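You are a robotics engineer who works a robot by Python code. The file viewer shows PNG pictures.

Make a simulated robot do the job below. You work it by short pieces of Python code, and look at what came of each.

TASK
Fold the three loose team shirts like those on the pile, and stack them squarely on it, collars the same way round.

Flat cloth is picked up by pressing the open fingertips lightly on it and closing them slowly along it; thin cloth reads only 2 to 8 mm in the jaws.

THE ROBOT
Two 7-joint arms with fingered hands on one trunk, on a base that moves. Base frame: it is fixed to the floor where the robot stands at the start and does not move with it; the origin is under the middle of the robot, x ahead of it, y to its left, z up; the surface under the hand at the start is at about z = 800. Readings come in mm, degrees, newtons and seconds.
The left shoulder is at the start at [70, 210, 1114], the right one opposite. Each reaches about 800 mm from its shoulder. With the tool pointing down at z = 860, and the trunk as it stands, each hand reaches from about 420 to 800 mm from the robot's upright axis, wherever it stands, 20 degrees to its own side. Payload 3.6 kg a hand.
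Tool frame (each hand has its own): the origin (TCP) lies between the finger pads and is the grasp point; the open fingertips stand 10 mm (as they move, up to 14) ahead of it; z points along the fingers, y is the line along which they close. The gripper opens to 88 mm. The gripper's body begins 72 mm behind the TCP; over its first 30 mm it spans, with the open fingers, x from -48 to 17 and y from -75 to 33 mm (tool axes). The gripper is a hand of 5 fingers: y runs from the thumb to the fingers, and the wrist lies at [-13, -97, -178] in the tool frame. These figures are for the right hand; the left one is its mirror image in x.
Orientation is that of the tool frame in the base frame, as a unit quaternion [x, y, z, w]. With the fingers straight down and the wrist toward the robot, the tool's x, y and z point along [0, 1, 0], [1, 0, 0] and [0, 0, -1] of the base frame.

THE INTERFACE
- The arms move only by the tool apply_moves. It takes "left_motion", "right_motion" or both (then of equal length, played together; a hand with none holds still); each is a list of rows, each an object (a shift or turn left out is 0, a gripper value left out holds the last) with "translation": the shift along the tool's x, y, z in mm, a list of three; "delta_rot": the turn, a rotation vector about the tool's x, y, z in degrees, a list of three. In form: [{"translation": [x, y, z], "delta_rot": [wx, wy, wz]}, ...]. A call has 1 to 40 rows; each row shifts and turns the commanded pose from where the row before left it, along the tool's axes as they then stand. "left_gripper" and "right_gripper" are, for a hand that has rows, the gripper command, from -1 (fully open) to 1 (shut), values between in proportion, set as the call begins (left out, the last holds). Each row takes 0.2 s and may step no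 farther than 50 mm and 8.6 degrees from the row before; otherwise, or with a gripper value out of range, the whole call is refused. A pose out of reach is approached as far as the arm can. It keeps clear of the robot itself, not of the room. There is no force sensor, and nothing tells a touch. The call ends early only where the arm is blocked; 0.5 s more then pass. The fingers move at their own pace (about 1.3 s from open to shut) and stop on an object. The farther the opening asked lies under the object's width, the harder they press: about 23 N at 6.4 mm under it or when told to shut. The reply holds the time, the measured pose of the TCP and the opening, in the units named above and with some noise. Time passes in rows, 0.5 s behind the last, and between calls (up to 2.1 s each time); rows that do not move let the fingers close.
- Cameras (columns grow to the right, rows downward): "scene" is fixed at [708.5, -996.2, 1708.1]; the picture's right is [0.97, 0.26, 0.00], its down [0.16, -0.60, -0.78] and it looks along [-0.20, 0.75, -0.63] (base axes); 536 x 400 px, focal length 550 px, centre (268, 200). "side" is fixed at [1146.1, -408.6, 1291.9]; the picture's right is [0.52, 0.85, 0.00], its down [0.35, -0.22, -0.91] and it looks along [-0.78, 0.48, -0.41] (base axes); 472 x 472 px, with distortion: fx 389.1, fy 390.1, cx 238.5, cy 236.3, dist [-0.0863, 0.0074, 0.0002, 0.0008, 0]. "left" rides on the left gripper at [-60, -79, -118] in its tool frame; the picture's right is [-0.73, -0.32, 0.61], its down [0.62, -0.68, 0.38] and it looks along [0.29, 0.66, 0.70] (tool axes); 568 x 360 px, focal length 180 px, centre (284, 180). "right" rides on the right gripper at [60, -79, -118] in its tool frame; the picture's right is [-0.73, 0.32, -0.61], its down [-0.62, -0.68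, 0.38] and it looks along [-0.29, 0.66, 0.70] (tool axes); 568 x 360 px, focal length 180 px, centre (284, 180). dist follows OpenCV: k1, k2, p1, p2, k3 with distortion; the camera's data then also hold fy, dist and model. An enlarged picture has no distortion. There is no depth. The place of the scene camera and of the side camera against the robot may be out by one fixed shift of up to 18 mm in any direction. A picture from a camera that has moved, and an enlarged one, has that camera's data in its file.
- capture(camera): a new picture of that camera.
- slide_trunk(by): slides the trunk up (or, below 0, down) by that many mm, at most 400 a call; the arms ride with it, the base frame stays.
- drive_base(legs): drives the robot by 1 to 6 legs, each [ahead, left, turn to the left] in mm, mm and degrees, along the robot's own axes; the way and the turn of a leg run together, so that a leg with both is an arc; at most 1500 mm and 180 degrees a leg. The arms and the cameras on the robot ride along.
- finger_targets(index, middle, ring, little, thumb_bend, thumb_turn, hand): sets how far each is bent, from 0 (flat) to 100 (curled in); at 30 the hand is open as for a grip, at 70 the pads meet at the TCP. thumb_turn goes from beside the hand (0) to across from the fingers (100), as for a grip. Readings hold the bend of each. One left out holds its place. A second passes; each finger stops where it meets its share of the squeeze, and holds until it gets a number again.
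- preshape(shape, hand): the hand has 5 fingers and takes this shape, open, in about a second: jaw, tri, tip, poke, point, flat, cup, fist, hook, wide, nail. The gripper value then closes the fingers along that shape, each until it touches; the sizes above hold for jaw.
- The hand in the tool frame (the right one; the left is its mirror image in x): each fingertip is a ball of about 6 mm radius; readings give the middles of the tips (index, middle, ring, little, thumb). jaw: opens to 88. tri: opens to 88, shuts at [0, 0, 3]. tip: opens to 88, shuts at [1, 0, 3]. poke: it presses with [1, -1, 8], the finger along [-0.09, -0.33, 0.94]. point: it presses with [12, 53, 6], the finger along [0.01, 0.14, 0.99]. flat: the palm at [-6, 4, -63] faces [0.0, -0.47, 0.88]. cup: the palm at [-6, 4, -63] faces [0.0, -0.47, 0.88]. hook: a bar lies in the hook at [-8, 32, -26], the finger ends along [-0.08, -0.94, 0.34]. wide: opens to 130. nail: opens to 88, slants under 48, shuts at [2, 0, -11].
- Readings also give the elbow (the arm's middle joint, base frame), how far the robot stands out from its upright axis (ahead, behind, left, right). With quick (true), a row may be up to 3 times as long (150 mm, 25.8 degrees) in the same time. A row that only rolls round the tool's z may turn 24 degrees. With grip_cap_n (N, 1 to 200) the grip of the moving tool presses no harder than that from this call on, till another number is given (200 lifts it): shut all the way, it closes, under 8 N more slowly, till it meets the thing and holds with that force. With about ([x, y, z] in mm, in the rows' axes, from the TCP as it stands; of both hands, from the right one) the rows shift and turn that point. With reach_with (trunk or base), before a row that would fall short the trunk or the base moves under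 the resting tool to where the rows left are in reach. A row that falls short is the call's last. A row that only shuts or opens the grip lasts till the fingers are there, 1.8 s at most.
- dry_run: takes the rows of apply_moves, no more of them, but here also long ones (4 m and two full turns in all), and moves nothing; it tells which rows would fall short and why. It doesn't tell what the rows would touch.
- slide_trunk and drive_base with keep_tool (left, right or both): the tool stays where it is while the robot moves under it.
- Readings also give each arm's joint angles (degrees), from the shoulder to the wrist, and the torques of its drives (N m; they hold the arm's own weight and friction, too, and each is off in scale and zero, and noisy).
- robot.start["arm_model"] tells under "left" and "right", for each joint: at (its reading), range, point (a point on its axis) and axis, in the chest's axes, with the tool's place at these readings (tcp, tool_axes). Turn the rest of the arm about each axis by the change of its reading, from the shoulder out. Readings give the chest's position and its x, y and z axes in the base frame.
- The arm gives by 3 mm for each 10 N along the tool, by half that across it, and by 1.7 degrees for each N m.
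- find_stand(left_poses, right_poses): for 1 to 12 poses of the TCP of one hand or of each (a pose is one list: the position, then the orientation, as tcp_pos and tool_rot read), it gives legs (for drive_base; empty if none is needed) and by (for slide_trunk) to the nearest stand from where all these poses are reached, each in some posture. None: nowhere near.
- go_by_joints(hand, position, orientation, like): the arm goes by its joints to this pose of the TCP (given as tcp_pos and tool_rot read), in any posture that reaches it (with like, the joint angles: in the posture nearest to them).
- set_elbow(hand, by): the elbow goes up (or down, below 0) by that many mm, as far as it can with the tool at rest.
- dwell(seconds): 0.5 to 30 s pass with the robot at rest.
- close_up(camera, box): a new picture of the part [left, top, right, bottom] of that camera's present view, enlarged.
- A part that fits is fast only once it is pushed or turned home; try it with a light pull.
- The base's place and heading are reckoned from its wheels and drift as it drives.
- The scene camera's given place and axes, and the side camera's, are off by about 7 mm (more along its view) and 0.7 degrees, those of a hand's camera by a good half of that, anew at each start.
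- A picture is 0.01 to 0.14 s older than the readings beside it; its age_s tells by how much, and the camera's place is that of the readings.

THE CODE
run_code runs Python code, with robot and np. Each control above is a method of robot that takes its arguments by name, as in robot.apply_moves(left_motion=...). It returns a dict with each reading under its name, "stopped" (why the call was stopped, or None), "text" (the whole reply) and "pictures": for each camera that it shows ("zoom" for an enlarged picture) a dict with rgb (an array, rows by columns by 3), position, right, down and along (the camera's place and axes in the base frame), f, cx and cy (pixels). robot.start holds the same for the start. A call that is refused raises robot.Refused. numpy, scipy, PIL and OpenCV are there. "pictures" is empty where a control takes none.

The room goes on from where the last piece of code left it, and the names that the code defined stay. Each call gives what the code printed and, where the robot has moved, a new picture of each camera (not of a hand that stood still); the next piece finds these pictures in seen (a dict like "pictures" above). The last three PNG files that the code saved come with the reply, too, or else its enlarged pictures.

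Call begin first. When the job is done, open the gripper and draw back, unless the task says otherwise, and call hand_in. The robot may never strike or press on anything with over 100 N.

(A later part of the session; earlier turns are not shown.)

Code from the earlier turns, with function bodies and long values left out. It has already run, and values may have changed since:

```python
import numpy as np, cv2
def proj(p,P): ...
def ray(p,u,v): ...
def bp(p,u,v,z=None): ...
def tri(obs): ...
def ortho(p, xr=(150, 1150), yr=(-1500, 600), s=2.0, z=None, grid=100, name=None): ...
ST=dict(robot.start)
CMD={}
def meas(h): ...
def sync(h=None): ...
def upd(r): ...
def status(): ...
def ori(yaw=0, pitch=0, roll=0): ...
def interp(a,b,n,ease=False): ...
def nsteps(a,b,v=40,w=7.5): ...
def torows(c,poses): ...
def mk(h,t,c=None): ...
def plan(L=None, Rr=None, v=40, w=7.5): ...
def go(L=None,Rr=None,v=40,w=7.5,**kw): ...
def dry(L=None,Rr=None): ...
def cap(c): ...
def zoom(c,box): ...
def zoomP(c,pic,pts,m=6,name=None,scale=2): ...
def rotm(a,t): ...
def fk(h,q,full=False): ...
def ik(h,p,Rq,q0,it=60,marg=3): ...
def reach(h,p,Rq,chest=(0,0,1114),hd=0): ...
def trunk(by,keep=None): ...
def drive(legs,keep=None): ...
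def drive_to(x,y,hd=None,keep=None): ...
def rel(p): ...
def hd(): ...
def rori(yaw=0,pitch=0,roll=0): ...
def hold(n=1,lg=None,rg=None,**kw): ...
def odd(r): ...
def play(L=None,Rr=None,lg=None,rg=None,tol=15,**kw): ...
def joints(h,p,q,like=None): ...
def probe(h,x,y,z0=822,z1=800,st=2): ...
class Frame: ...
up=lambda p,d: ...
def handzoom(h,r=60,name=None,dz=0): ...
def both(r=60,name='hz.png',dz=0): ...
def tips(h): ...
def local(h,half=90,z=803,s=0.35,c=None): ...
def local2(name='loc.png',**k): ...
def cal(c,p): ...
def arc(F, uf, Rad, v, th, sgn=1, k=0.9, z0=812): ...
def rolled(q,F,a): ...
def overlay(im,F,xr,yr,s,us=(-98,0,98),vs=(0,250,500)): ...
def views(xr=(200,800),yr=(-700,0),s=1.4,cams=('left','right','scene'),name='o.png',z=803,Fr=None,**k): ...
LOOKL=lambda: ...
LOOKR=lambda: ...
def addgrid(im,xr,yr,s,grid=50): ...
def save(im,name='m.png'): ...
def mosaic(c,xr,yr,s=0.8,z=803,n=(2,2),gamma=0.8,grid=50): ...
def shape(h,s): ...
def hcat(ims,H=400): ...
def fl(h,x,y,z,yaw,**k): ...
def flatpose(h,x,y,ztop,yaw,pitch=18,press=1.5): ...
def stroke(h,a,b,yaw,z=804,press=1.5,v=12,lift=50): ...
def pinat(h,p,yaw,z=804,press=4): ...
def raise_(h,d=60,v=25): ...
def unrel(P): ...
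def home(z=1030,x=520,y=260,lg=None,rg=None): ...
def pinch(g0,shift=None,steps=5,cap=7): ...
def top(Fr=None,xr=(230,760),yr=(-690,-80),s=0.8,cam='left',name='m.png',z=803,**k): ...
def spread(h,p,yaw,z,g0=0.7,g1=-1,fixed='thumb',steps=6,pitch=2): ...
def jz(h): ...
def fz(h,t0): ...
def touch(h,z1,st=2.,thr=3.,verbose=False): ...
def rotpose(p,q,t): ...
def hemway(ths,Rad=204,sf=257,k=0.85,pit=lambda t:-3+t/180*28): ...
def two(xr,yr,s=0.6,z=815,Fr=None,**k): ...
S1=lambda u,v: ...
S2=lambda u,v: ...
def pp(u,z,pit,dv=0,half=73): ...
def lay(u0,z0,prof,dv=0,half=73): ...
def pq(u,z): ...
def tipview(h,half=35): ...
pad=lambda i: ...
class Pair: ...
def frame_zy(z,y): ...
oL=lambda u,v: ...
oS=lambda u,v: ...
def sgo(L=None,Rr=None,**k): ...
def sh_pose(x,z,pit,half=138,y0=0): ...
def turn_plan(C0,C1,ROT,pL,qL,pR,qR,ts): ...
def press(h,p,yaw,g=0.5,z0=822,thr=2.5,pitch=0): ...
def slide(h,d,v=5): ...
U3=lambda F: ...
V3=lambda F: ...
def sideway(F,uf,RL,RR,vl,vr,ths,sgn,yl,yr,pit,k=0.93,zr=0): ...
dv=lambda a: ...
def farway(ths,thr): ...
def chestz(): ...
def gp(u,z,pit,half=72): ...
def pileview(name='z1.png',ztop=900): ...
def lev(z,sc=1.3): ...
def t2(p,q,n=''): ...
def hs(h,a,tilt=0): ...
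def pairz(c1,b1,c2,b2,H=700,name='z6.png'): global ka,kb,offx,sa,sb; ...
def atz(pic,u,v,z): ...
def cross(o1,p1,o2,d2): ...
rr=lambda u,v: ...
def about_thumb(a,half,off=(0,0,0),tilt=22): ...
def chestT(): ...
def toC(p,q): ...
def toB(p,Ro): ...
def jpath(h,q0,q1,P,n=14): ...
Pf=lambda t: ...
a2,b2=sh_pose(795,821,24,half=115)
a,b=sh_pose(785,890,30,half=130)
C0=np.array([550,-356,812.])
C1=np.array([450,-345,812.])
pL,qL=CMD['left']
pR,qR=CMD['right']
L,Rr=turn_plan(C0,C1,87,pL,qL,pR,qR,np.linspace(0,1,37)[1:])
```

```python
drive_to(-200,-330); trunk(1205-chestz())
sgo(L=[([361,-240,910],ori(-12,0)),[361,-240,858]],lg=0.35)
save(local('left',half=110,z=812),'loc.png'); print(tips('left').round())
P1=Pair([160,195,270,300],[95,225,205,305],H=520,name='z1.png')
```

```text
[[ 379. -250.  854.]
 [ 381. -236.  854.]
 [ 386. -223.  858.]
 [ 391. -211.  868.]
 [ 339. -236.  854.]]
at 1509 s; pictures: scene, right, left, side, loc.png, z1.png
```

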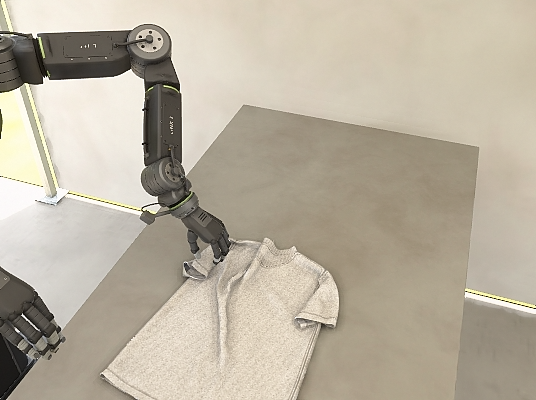

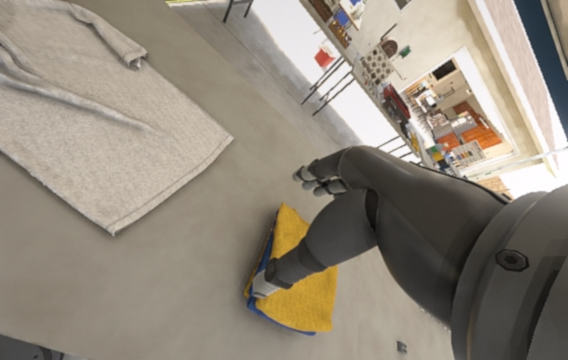

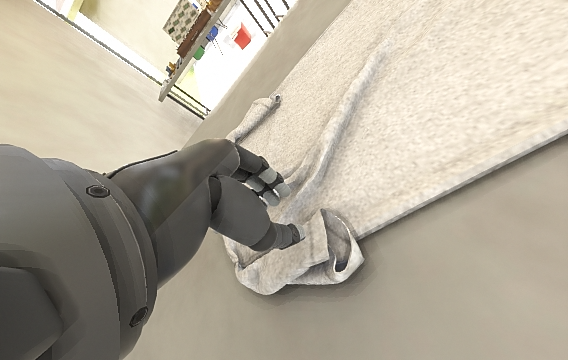

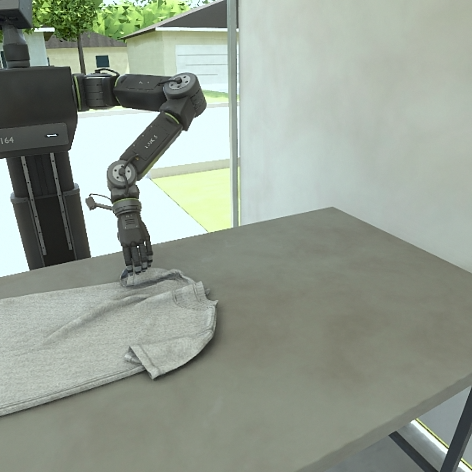

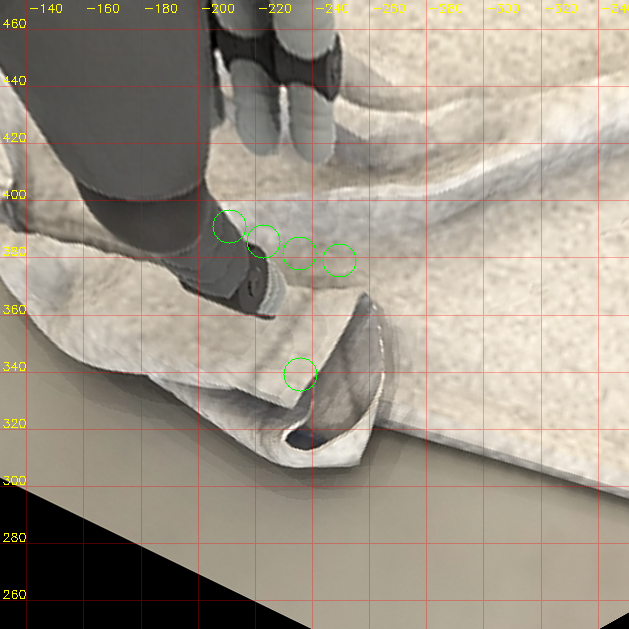

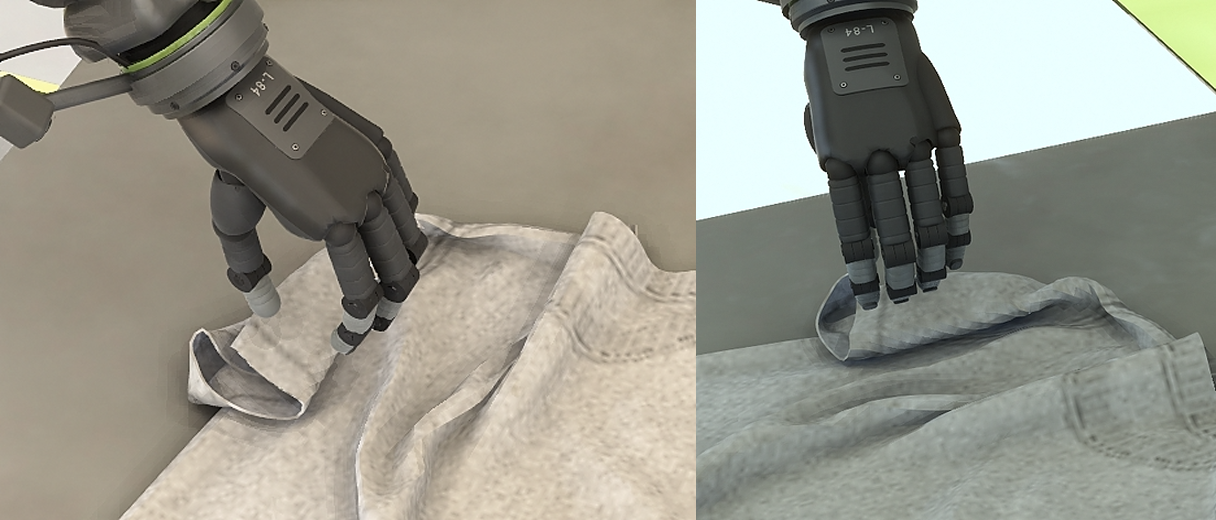

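```python
go(L=[[364,-228,840]],lg=0.4); go(L=[[364,-228,815]],v=8)
pinch({'left':0.4},{'left':[-11,2,0]},steps=5,cap=8)
go(L=[CMD['left'][0]+[-8,4,30]],v=10)
print(ST['left_finger_gap'])
P1=Pair([160,195,270,300],[95,225,205,305],H=520,name='z1.png')
```

```text
{'left': 4.3}
4.5
at 1518 s; pictures: scene, left, side, z1.png
```

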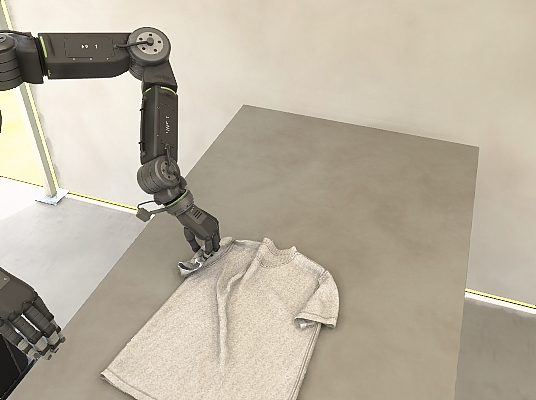

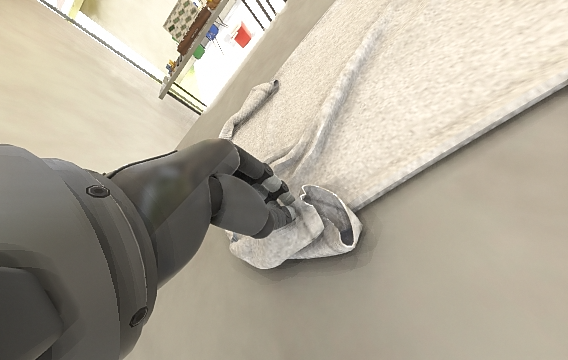

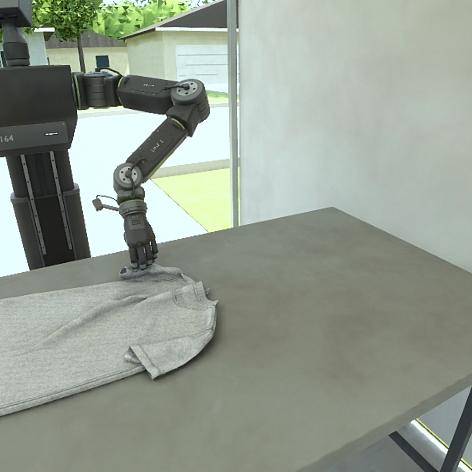

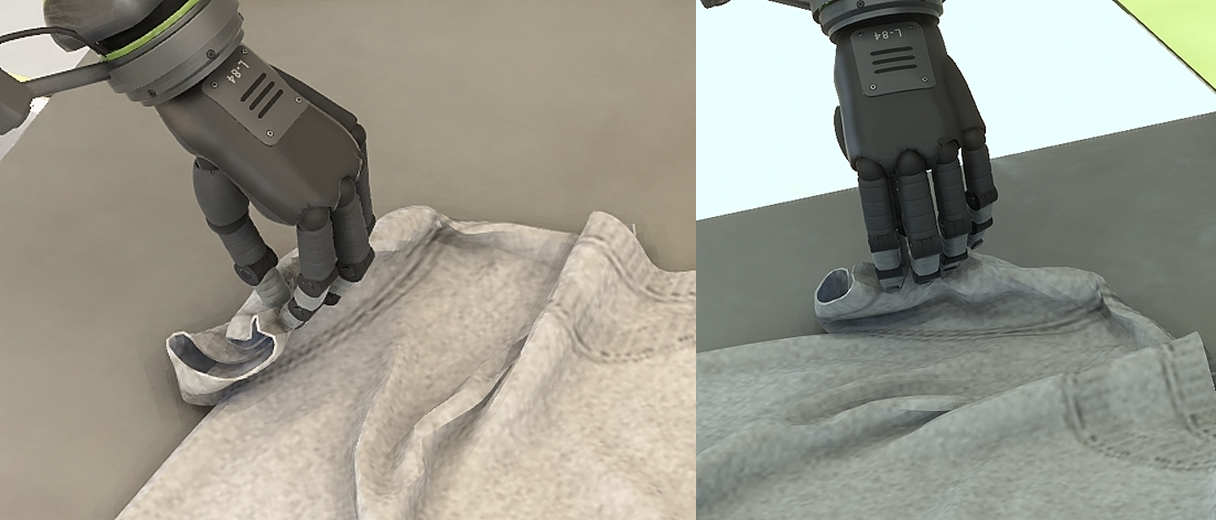

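```python
W=[([325,-205,865],ori(-14,0)),([298,-185,868],ori(-17,0)),([270,-172,852],ori(-20,0)),([245,-166,835],ori(-22,0)),([228,-164,828],ori(-22,0))]
sgo(L=W,v=12)
print(ST['left_finger_gap'])
P1=Pair([130,190,350,360],[65,225,245,345],H=560,name='z1.png')
```

```text
4.5
at 1521 s; pictures: scene, left, side, z1.png
```

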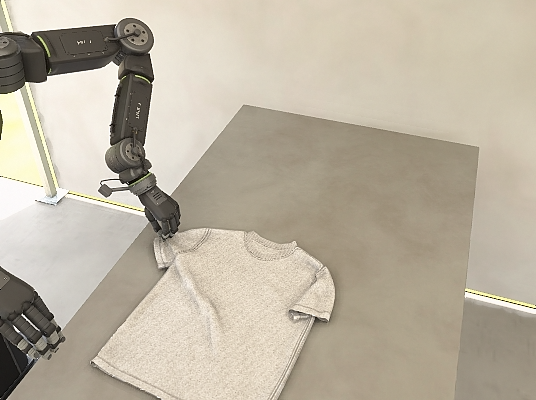

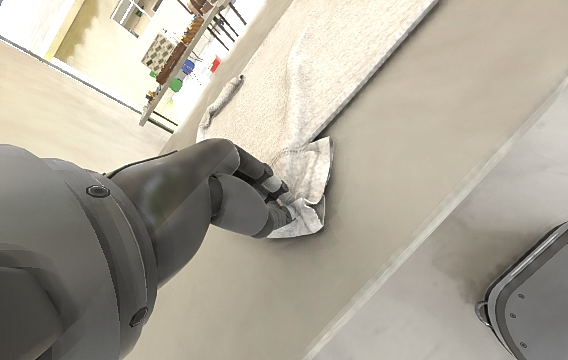

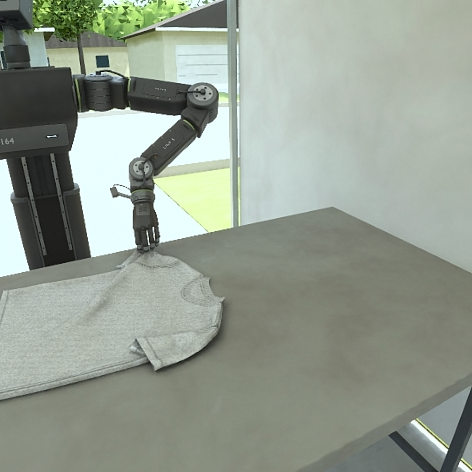

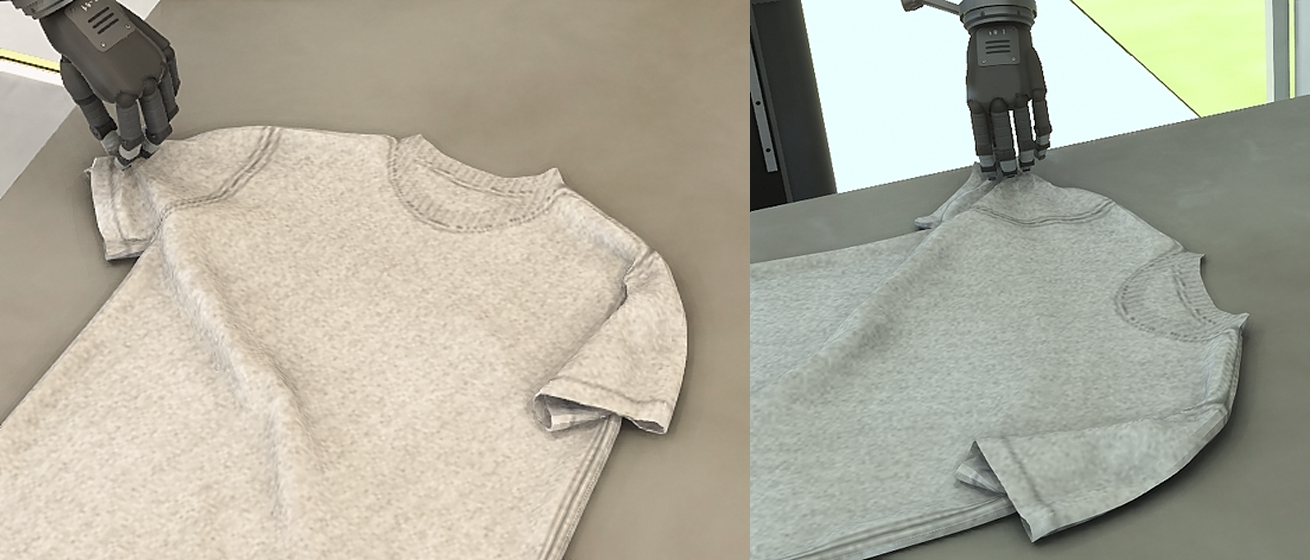

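```python
go(L=[[230,-168,818]],v=8)
hold(3,lg=0.3)
go(L=[[215,-166,816],[178,-163,816]],v=10)
raise_('left',80)
home(z=1040,x=520,y=260)
two((130,760),(-660,-20),s=0.85,z=803)
P1=Pair([130,190,350,360],[65,225,245,345],H=560,name='z1.png')
```

```text
NOTE {'left hand out of reach, approached as far as the arm can': 'row 4 (row 4: joint 4 at its end (1 is at the shoulder); short by 12.0 mm and 0.0 degrees)'}
STOPPED: None err 10.136567466356668
left [ 178.5 -163.7  885.9] err [  0.5  -0.7 -10.1] rot err 0.1 gap 28.1 J [82.1, 77.0, -120.4, 144.1, 18.0, -55.9, 77.3]
right [ 262.5 -662.3 1108.9] err [-0.2 -0.8 -0.3] rot err 0.2 gap 87.2 J [126.9, 67.0, -116.9, 119.7, 76.1, -66.7, 55.4]
t 1526.7 base [-198.1, -333.0, -7.9] chest [-198.5, -330.1, 1205.1]
Traceback (most recent call last):
  File "code233", line 4, in <module>
    raise_('left',80)
    ~~~~~~^^^^^^^^^^^
  File "code43", line 19, in raise_
    k='L' if h=='left' else 'Rr'; go(**{k:[up(CMD[h][0],d)]},v=v)
                                  ~~^^^^^^^^^^^^^^^^^^^^^^^^^^^^^
  File "code3", line 71, in go
    PL,PR=plan(L,Rr,v,w); return play(PL,PR,**kw)
                                 ~~~~^^^^^^^^^^^^
  File "code17", line 23, in play
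    print('STOPPED:',r['stopped'],'err',err); status(); sync(); raise RuntimeError('short or stopped')
                                                                ^^^^^^^^^^^^^^^^^^^^^^^^^^^^^^^^^^^^^^
RuntimeError: short or stopped
at 1527 s; pictures: scene, left, side
```

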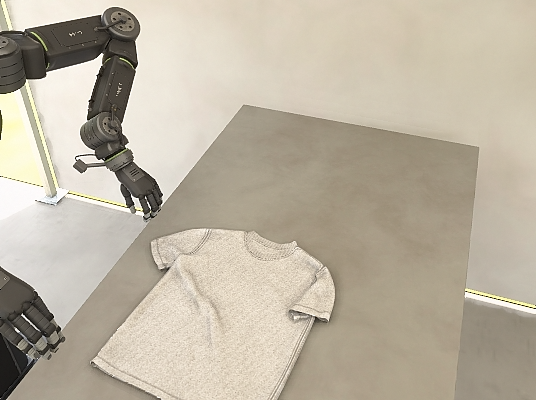

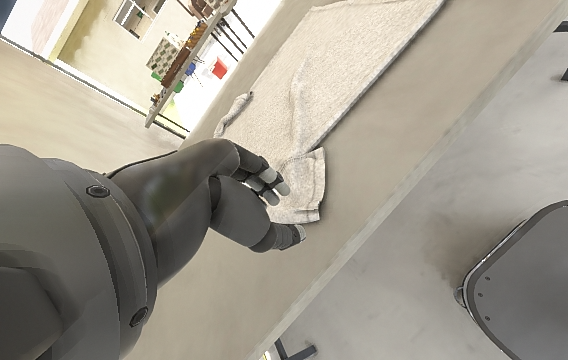

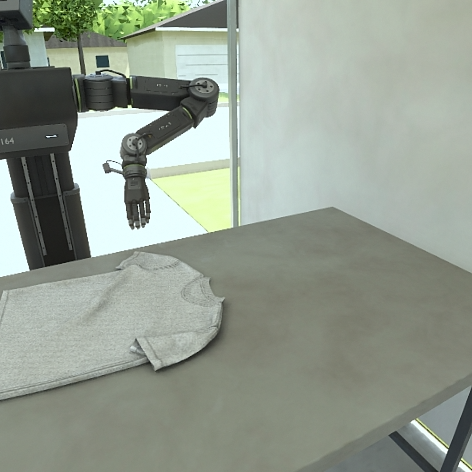

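```python
home(z=1040,x=520,y=260)
two((130,760),(-660,-20),s=0.85,z=803)
P1=Pair([130,190,350,360],[65,225,245,345],H=560,name='z1.png')
```

```text
at 1529 s; pictures: scene, right, left, side, m.png, z1.png
```

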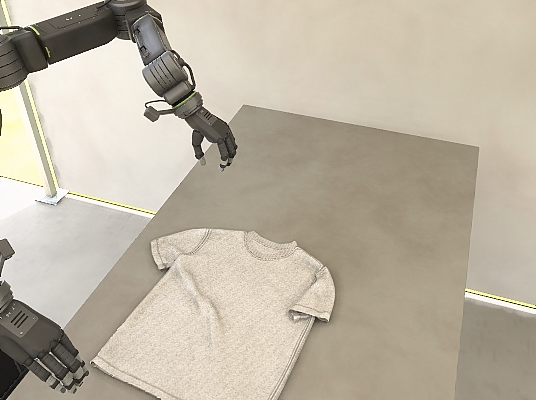

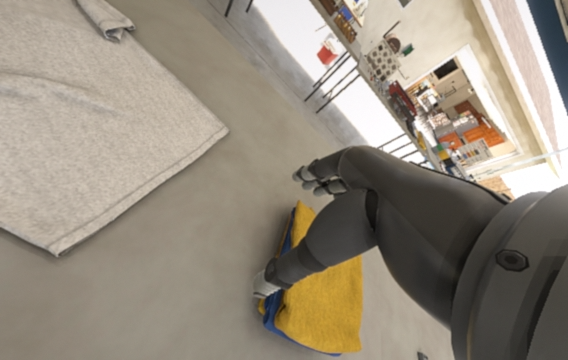

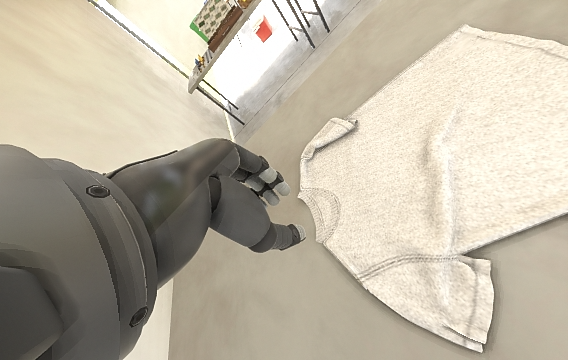

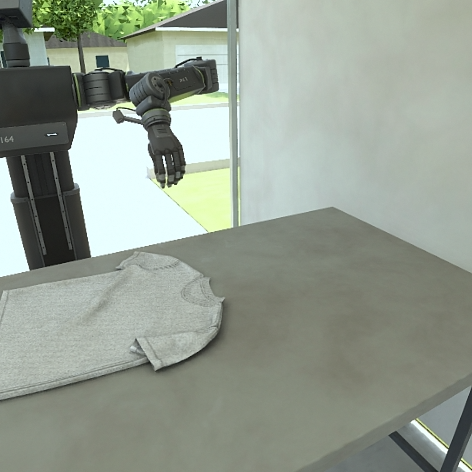

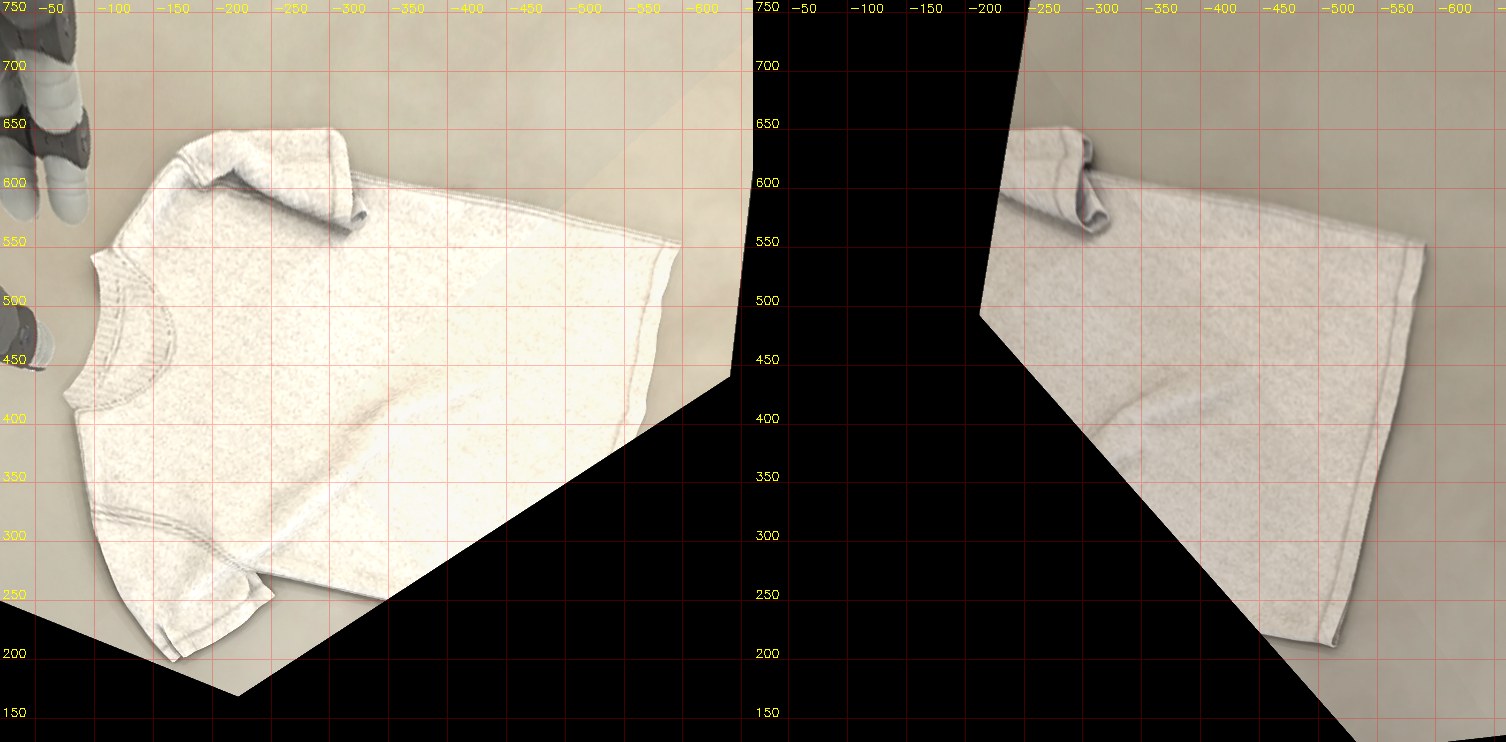

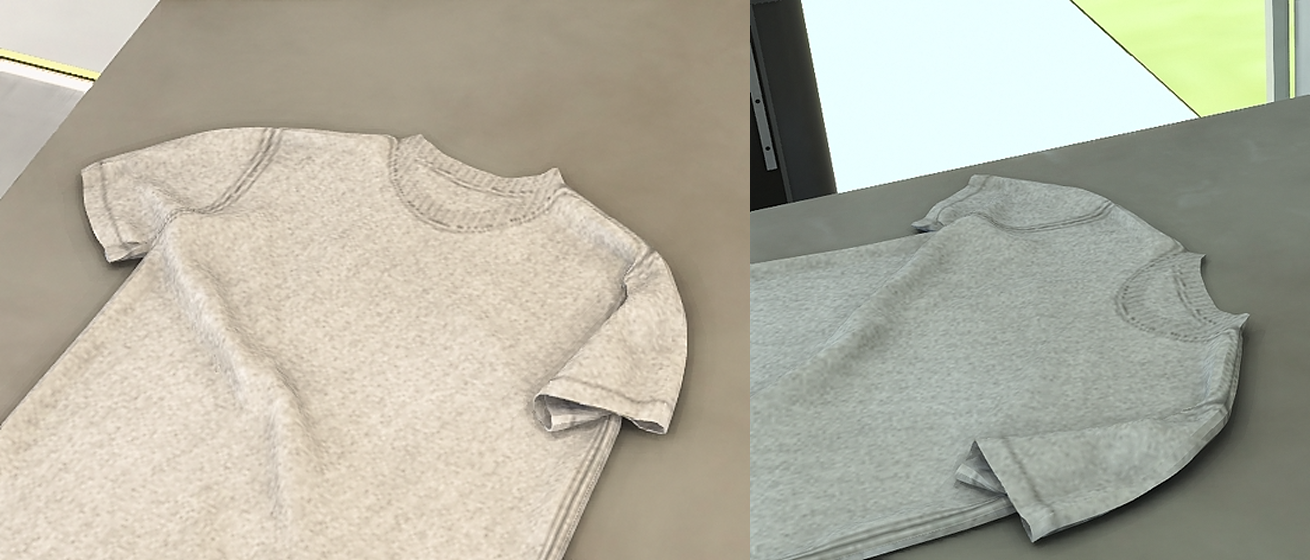

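```python
drive_to(-55,-330); trunk(1125-chestz())
press('right',(470,-430),20,g=0.2,z0=820,thr=4.0)
sgo(L=[([556,-268,880],ori(-20,4)),[556,-268,825]],lg=0.9); go(L=[[556,-268,813]],v=8)
sgo(L=[([600,-278,813],ori(-12,5)),([650,-278,813],ori(0,8)),([700,-268,814],ori(8,14)),([745,-255,814],ori(10,22))],v=10)
go(L=[up(CMD['left'][0],70)+[-10,0,0]],Rr=[up(CMD['right'][0],70)])
home(z=1000,x=470,y=270)
two((200,800),(-660,-20),s=0.85,z=803)
P1=Pair([230,210,400,350],[90,265,260,405],H=560,name='z1.png')
```

```text
right touch [(816, -0.2), (814, -0.1), (812, 0.2), (810, 5.8)]
at 1552 s; pictures: scene, right, left, side, m.png, z1.png
```

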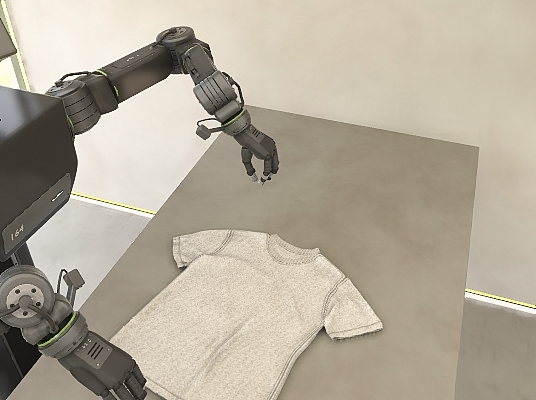

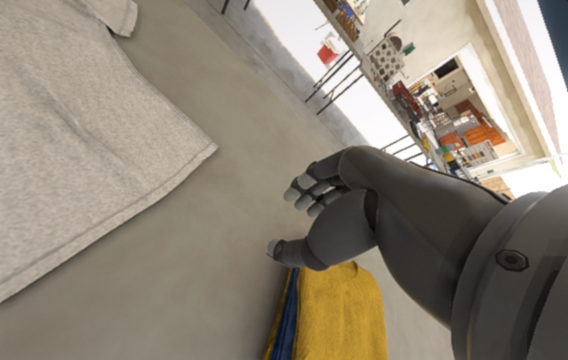

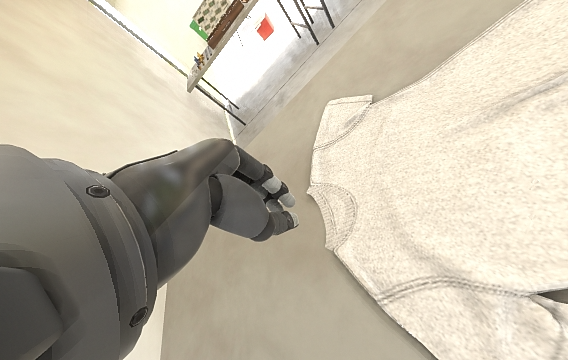

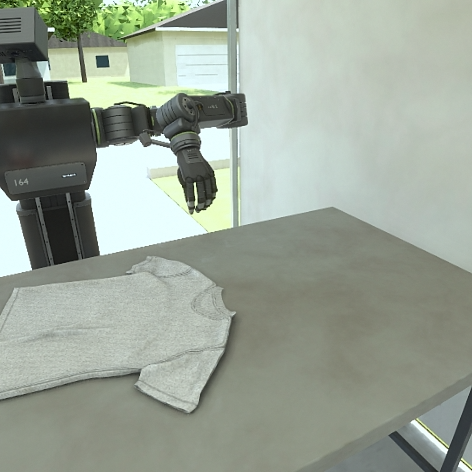

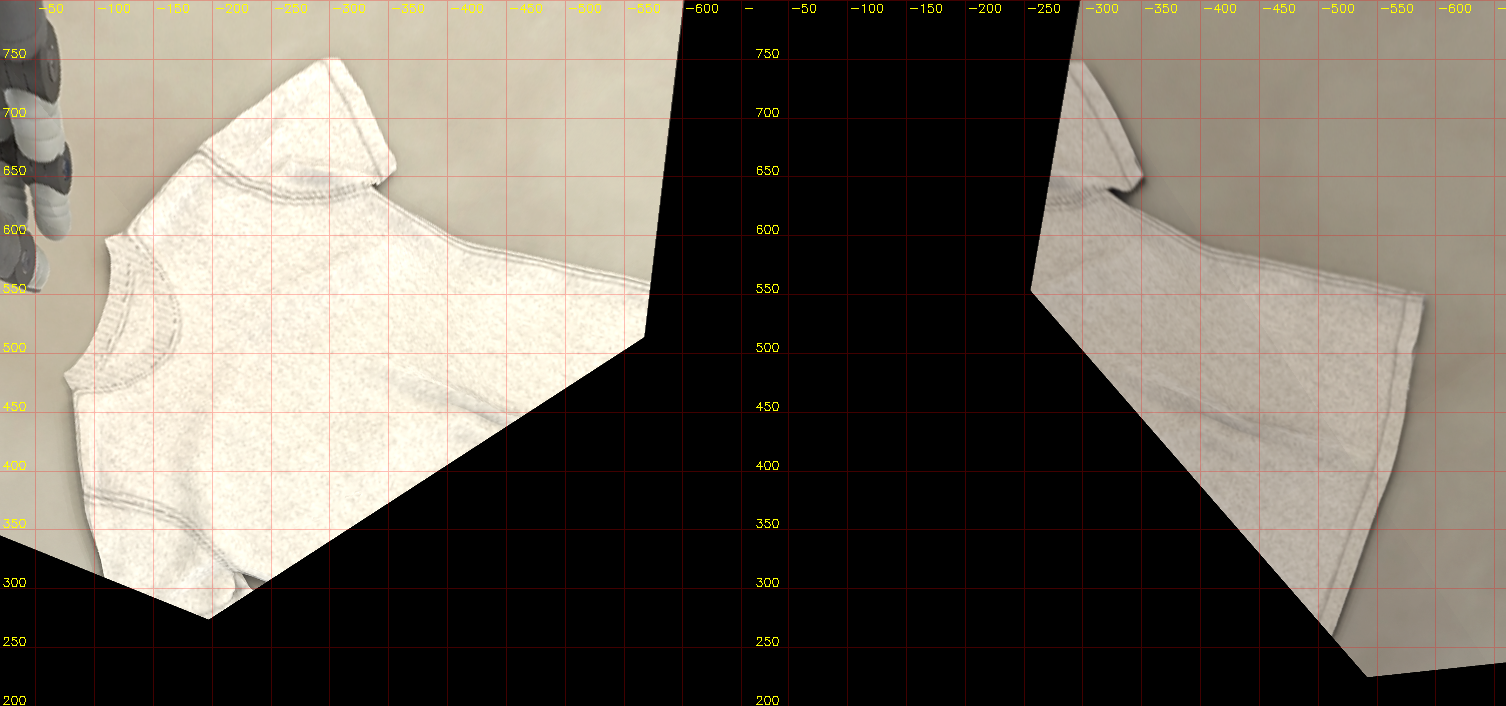

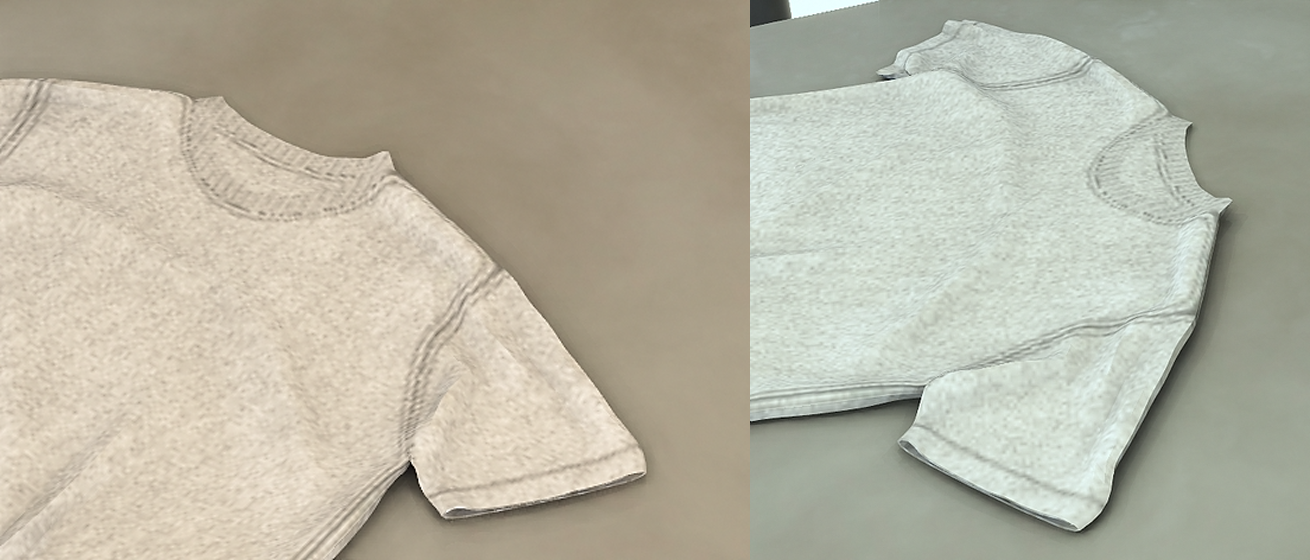

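```python
trunk(1215-chestz()); drive_to(-225,-310)
home(z=1050,x=500,y=260)
two((130,800),(-660,-20),s=0.85,z=803)
```

```text
at 1557 s; pictures: scene, right, left, side, m.png
```

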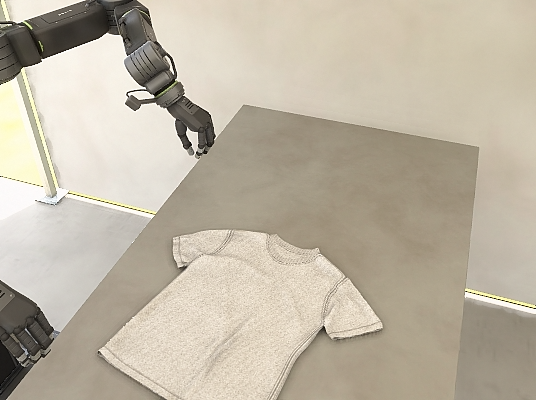

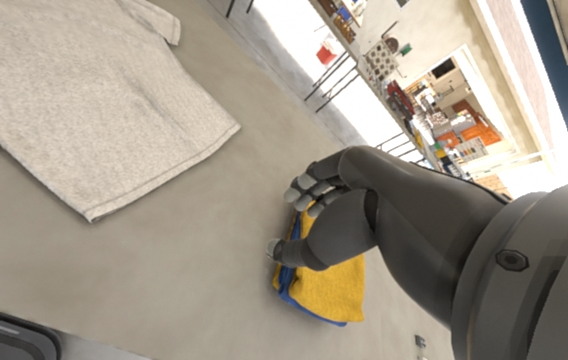

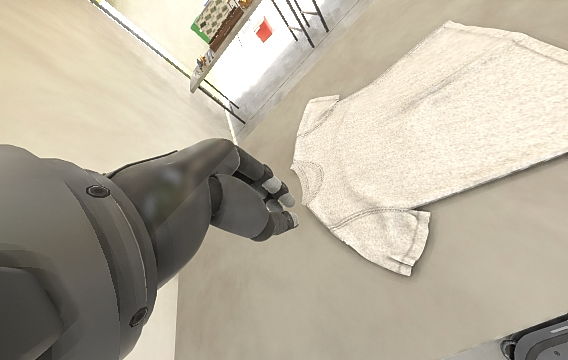

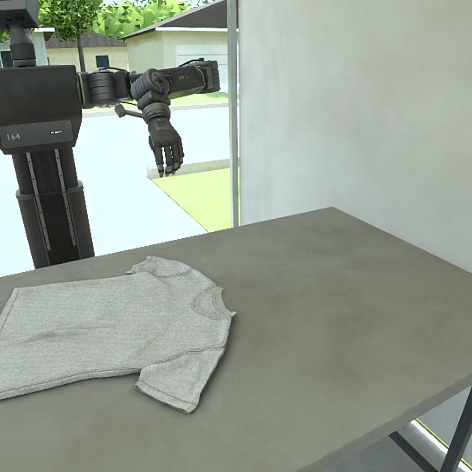

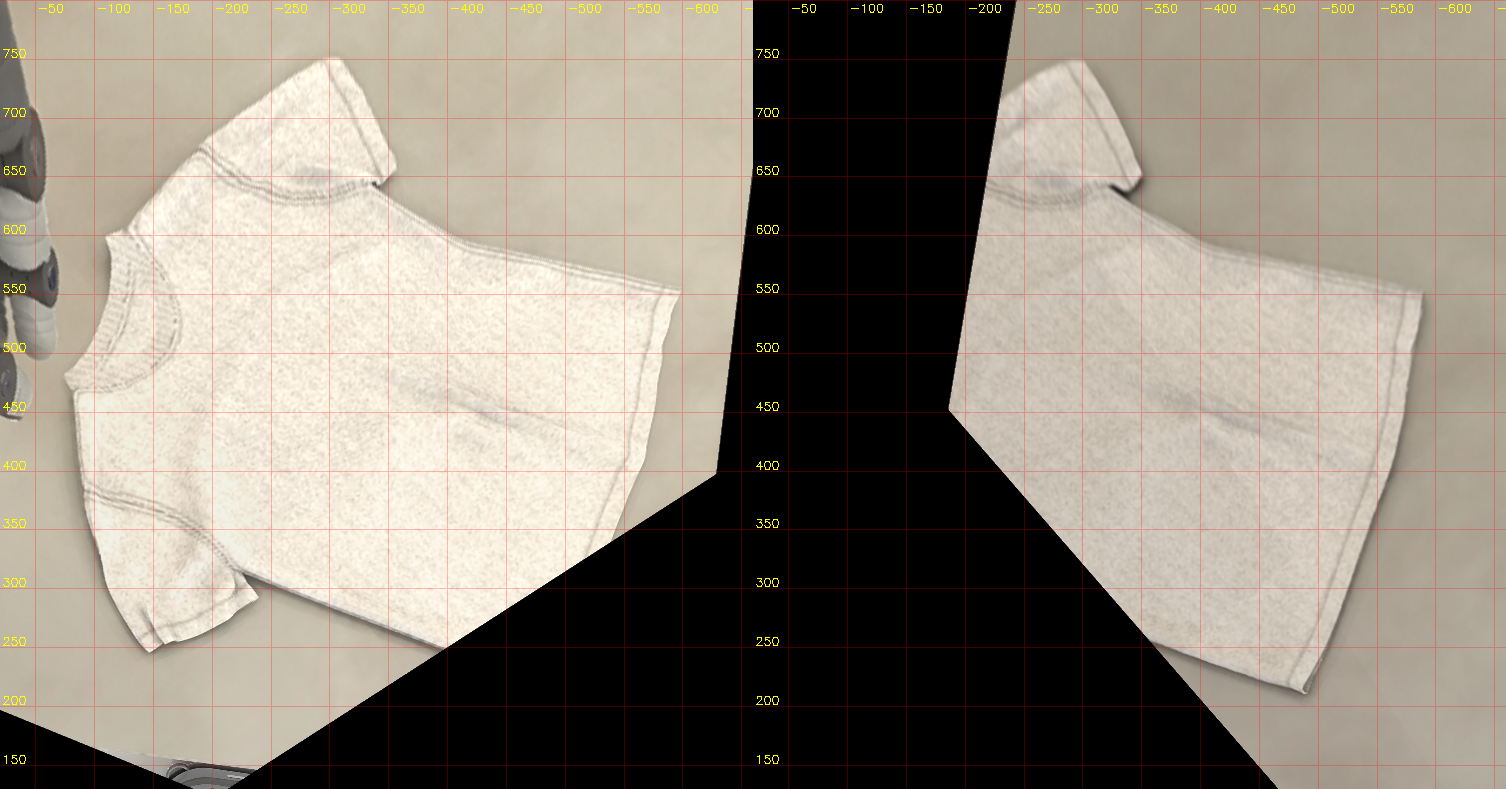

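```python
pl=np.array([263,-169,850.]); pr=np.array([231,-460,850.])
sgo(L=[(up(pl,60),ori(5,4)),pl],Rr=[(up(pr,60),ori(-18,4)),pr],lg=0.35,rg=0.35)
local2(z=802)
```

```text
at 1560 s; pictures: scene, right, left, side, loc.png
```

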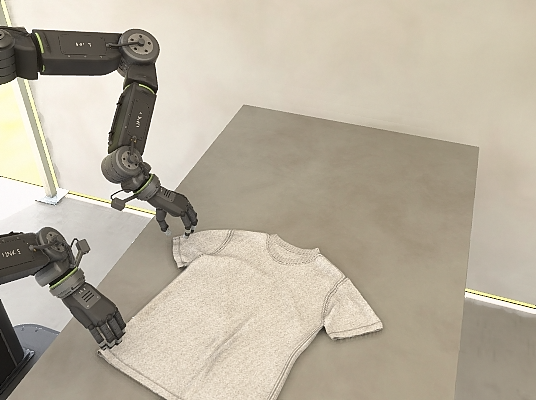

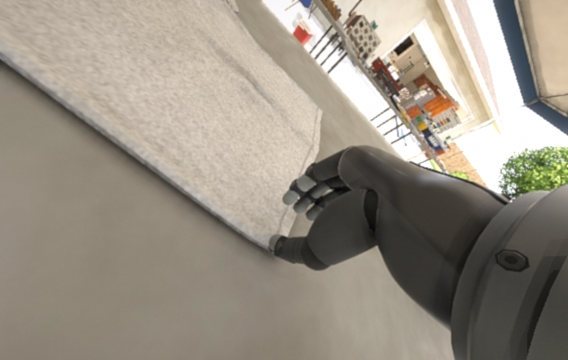

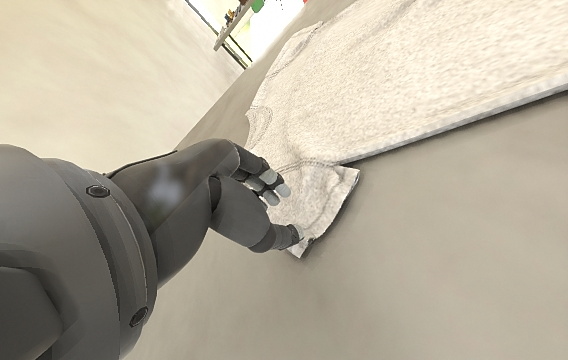

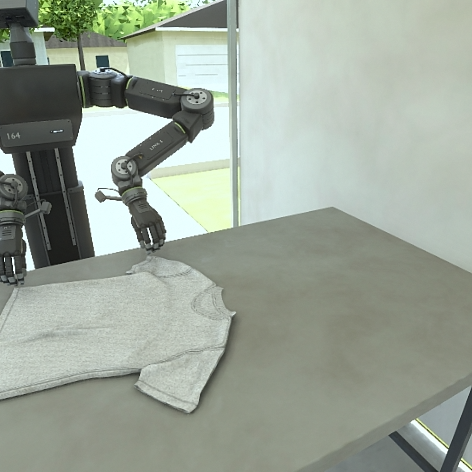

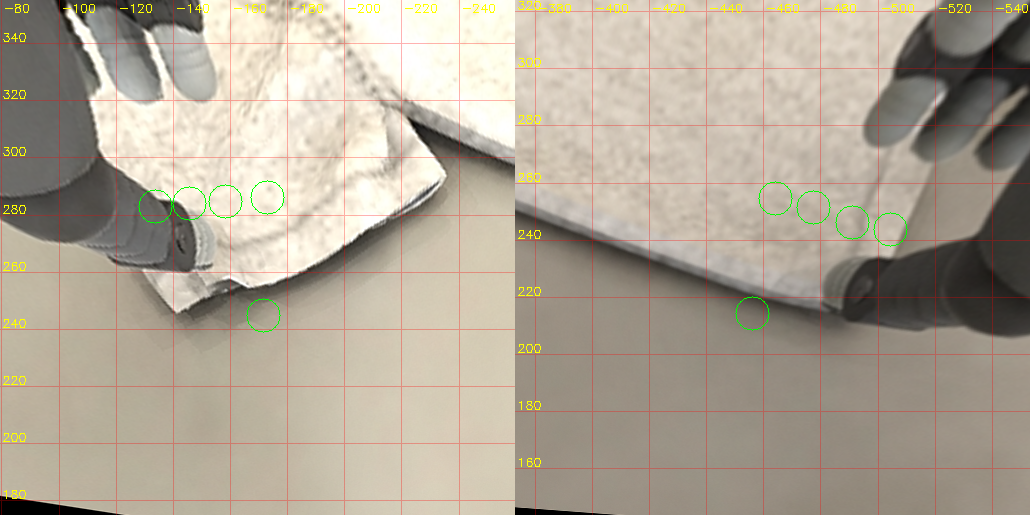

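```python
pl=CMD['left'][0]+[-3,6,0]; pr=CMD['right'][0]+[-2,1,0]
pl[2]=pr[2]=825; go(L=[pl],Rr=[pr]); pl[2]=pr[2]=809; go(L=[pl],Rr=[pr],v=8)
pinch({'left':0.35,'right':0.35},{'left':14*dv(5),'right':14*dv(-18)},steps=5,cap=10)
go(L=[up(CMD['left'][0],10)],Rr=[up(CMD['right'][0],9)],v=10)
print(ST['left_finger_gap'],ST['right_finger_gap'])
assert min(ST['left_finger_gap'],ST['right_finger_gap'])>0.5
sgo(L=[(CMD['left'][0]+[-55,8,0],ori(10,4))],Rr=[(CMD['right'][0]+[-16,-8,0],ori(-11,4))],v=7)
print(ST['left_finger_gap'],ST['right_finger_gap'])
views((130,800),(-660,-20),s=1.0,cams=('scene','side'),z=803)
```

```text
{'left': 7.9, 'right': 10.2}
7.9 9.8
7.9 9.8
at 1570 s; pictures: scene, right, left, side, o.png
```

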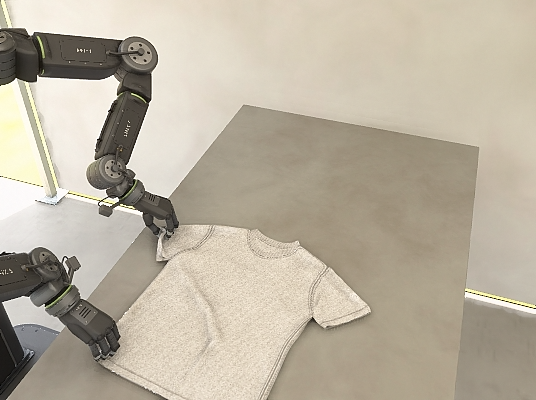

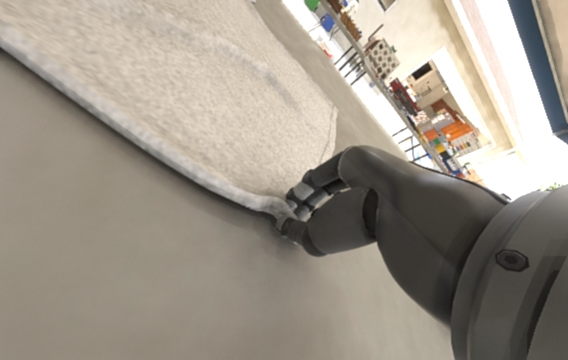

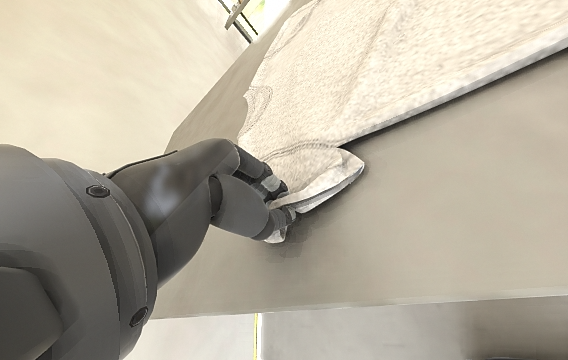

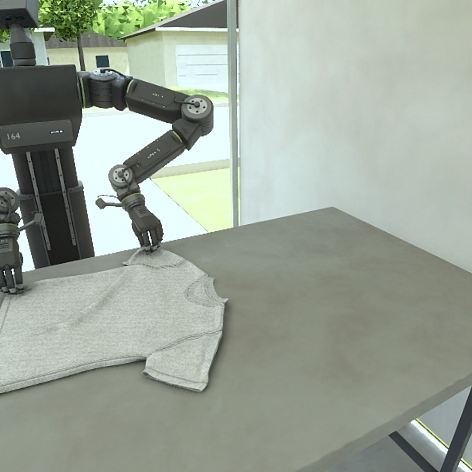

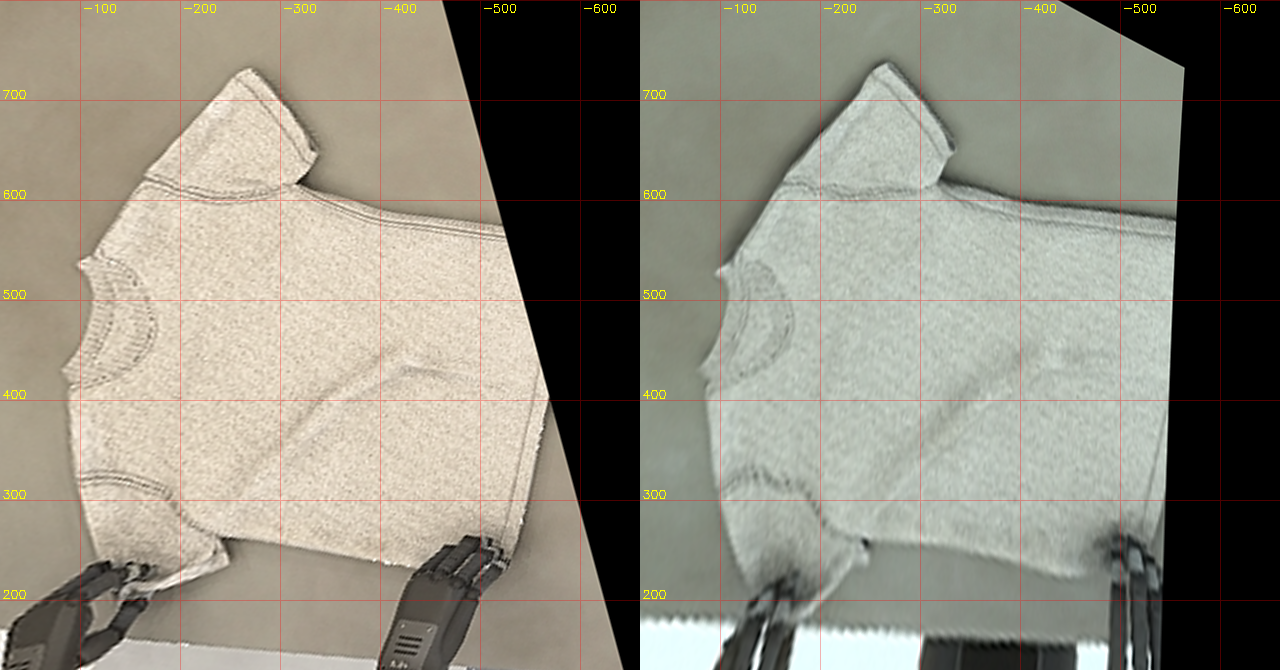

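```python
sgo(L=[up(CMD['left'][0],8)],Rr=[CMD['right'][0]+[-13,-11,4]],v=6)
print(ST['left_finger_gap'],ST['right_finger_gap'],CMD['left'][0],CMD['right'][0])
views((130,800),(-660,-20),s=1.0,cams=('scene','side'),z=803)
two((150,760),(-660,-20),s=0.85,z=802)
```

```text
7.9 9.8 [ 218.94672577 -153.7798196   827.        ] [ 213.31479123 -482.32623792  822.        ]
at 1571 s; pictures: scene, right, left, side, o.png, m.png
```

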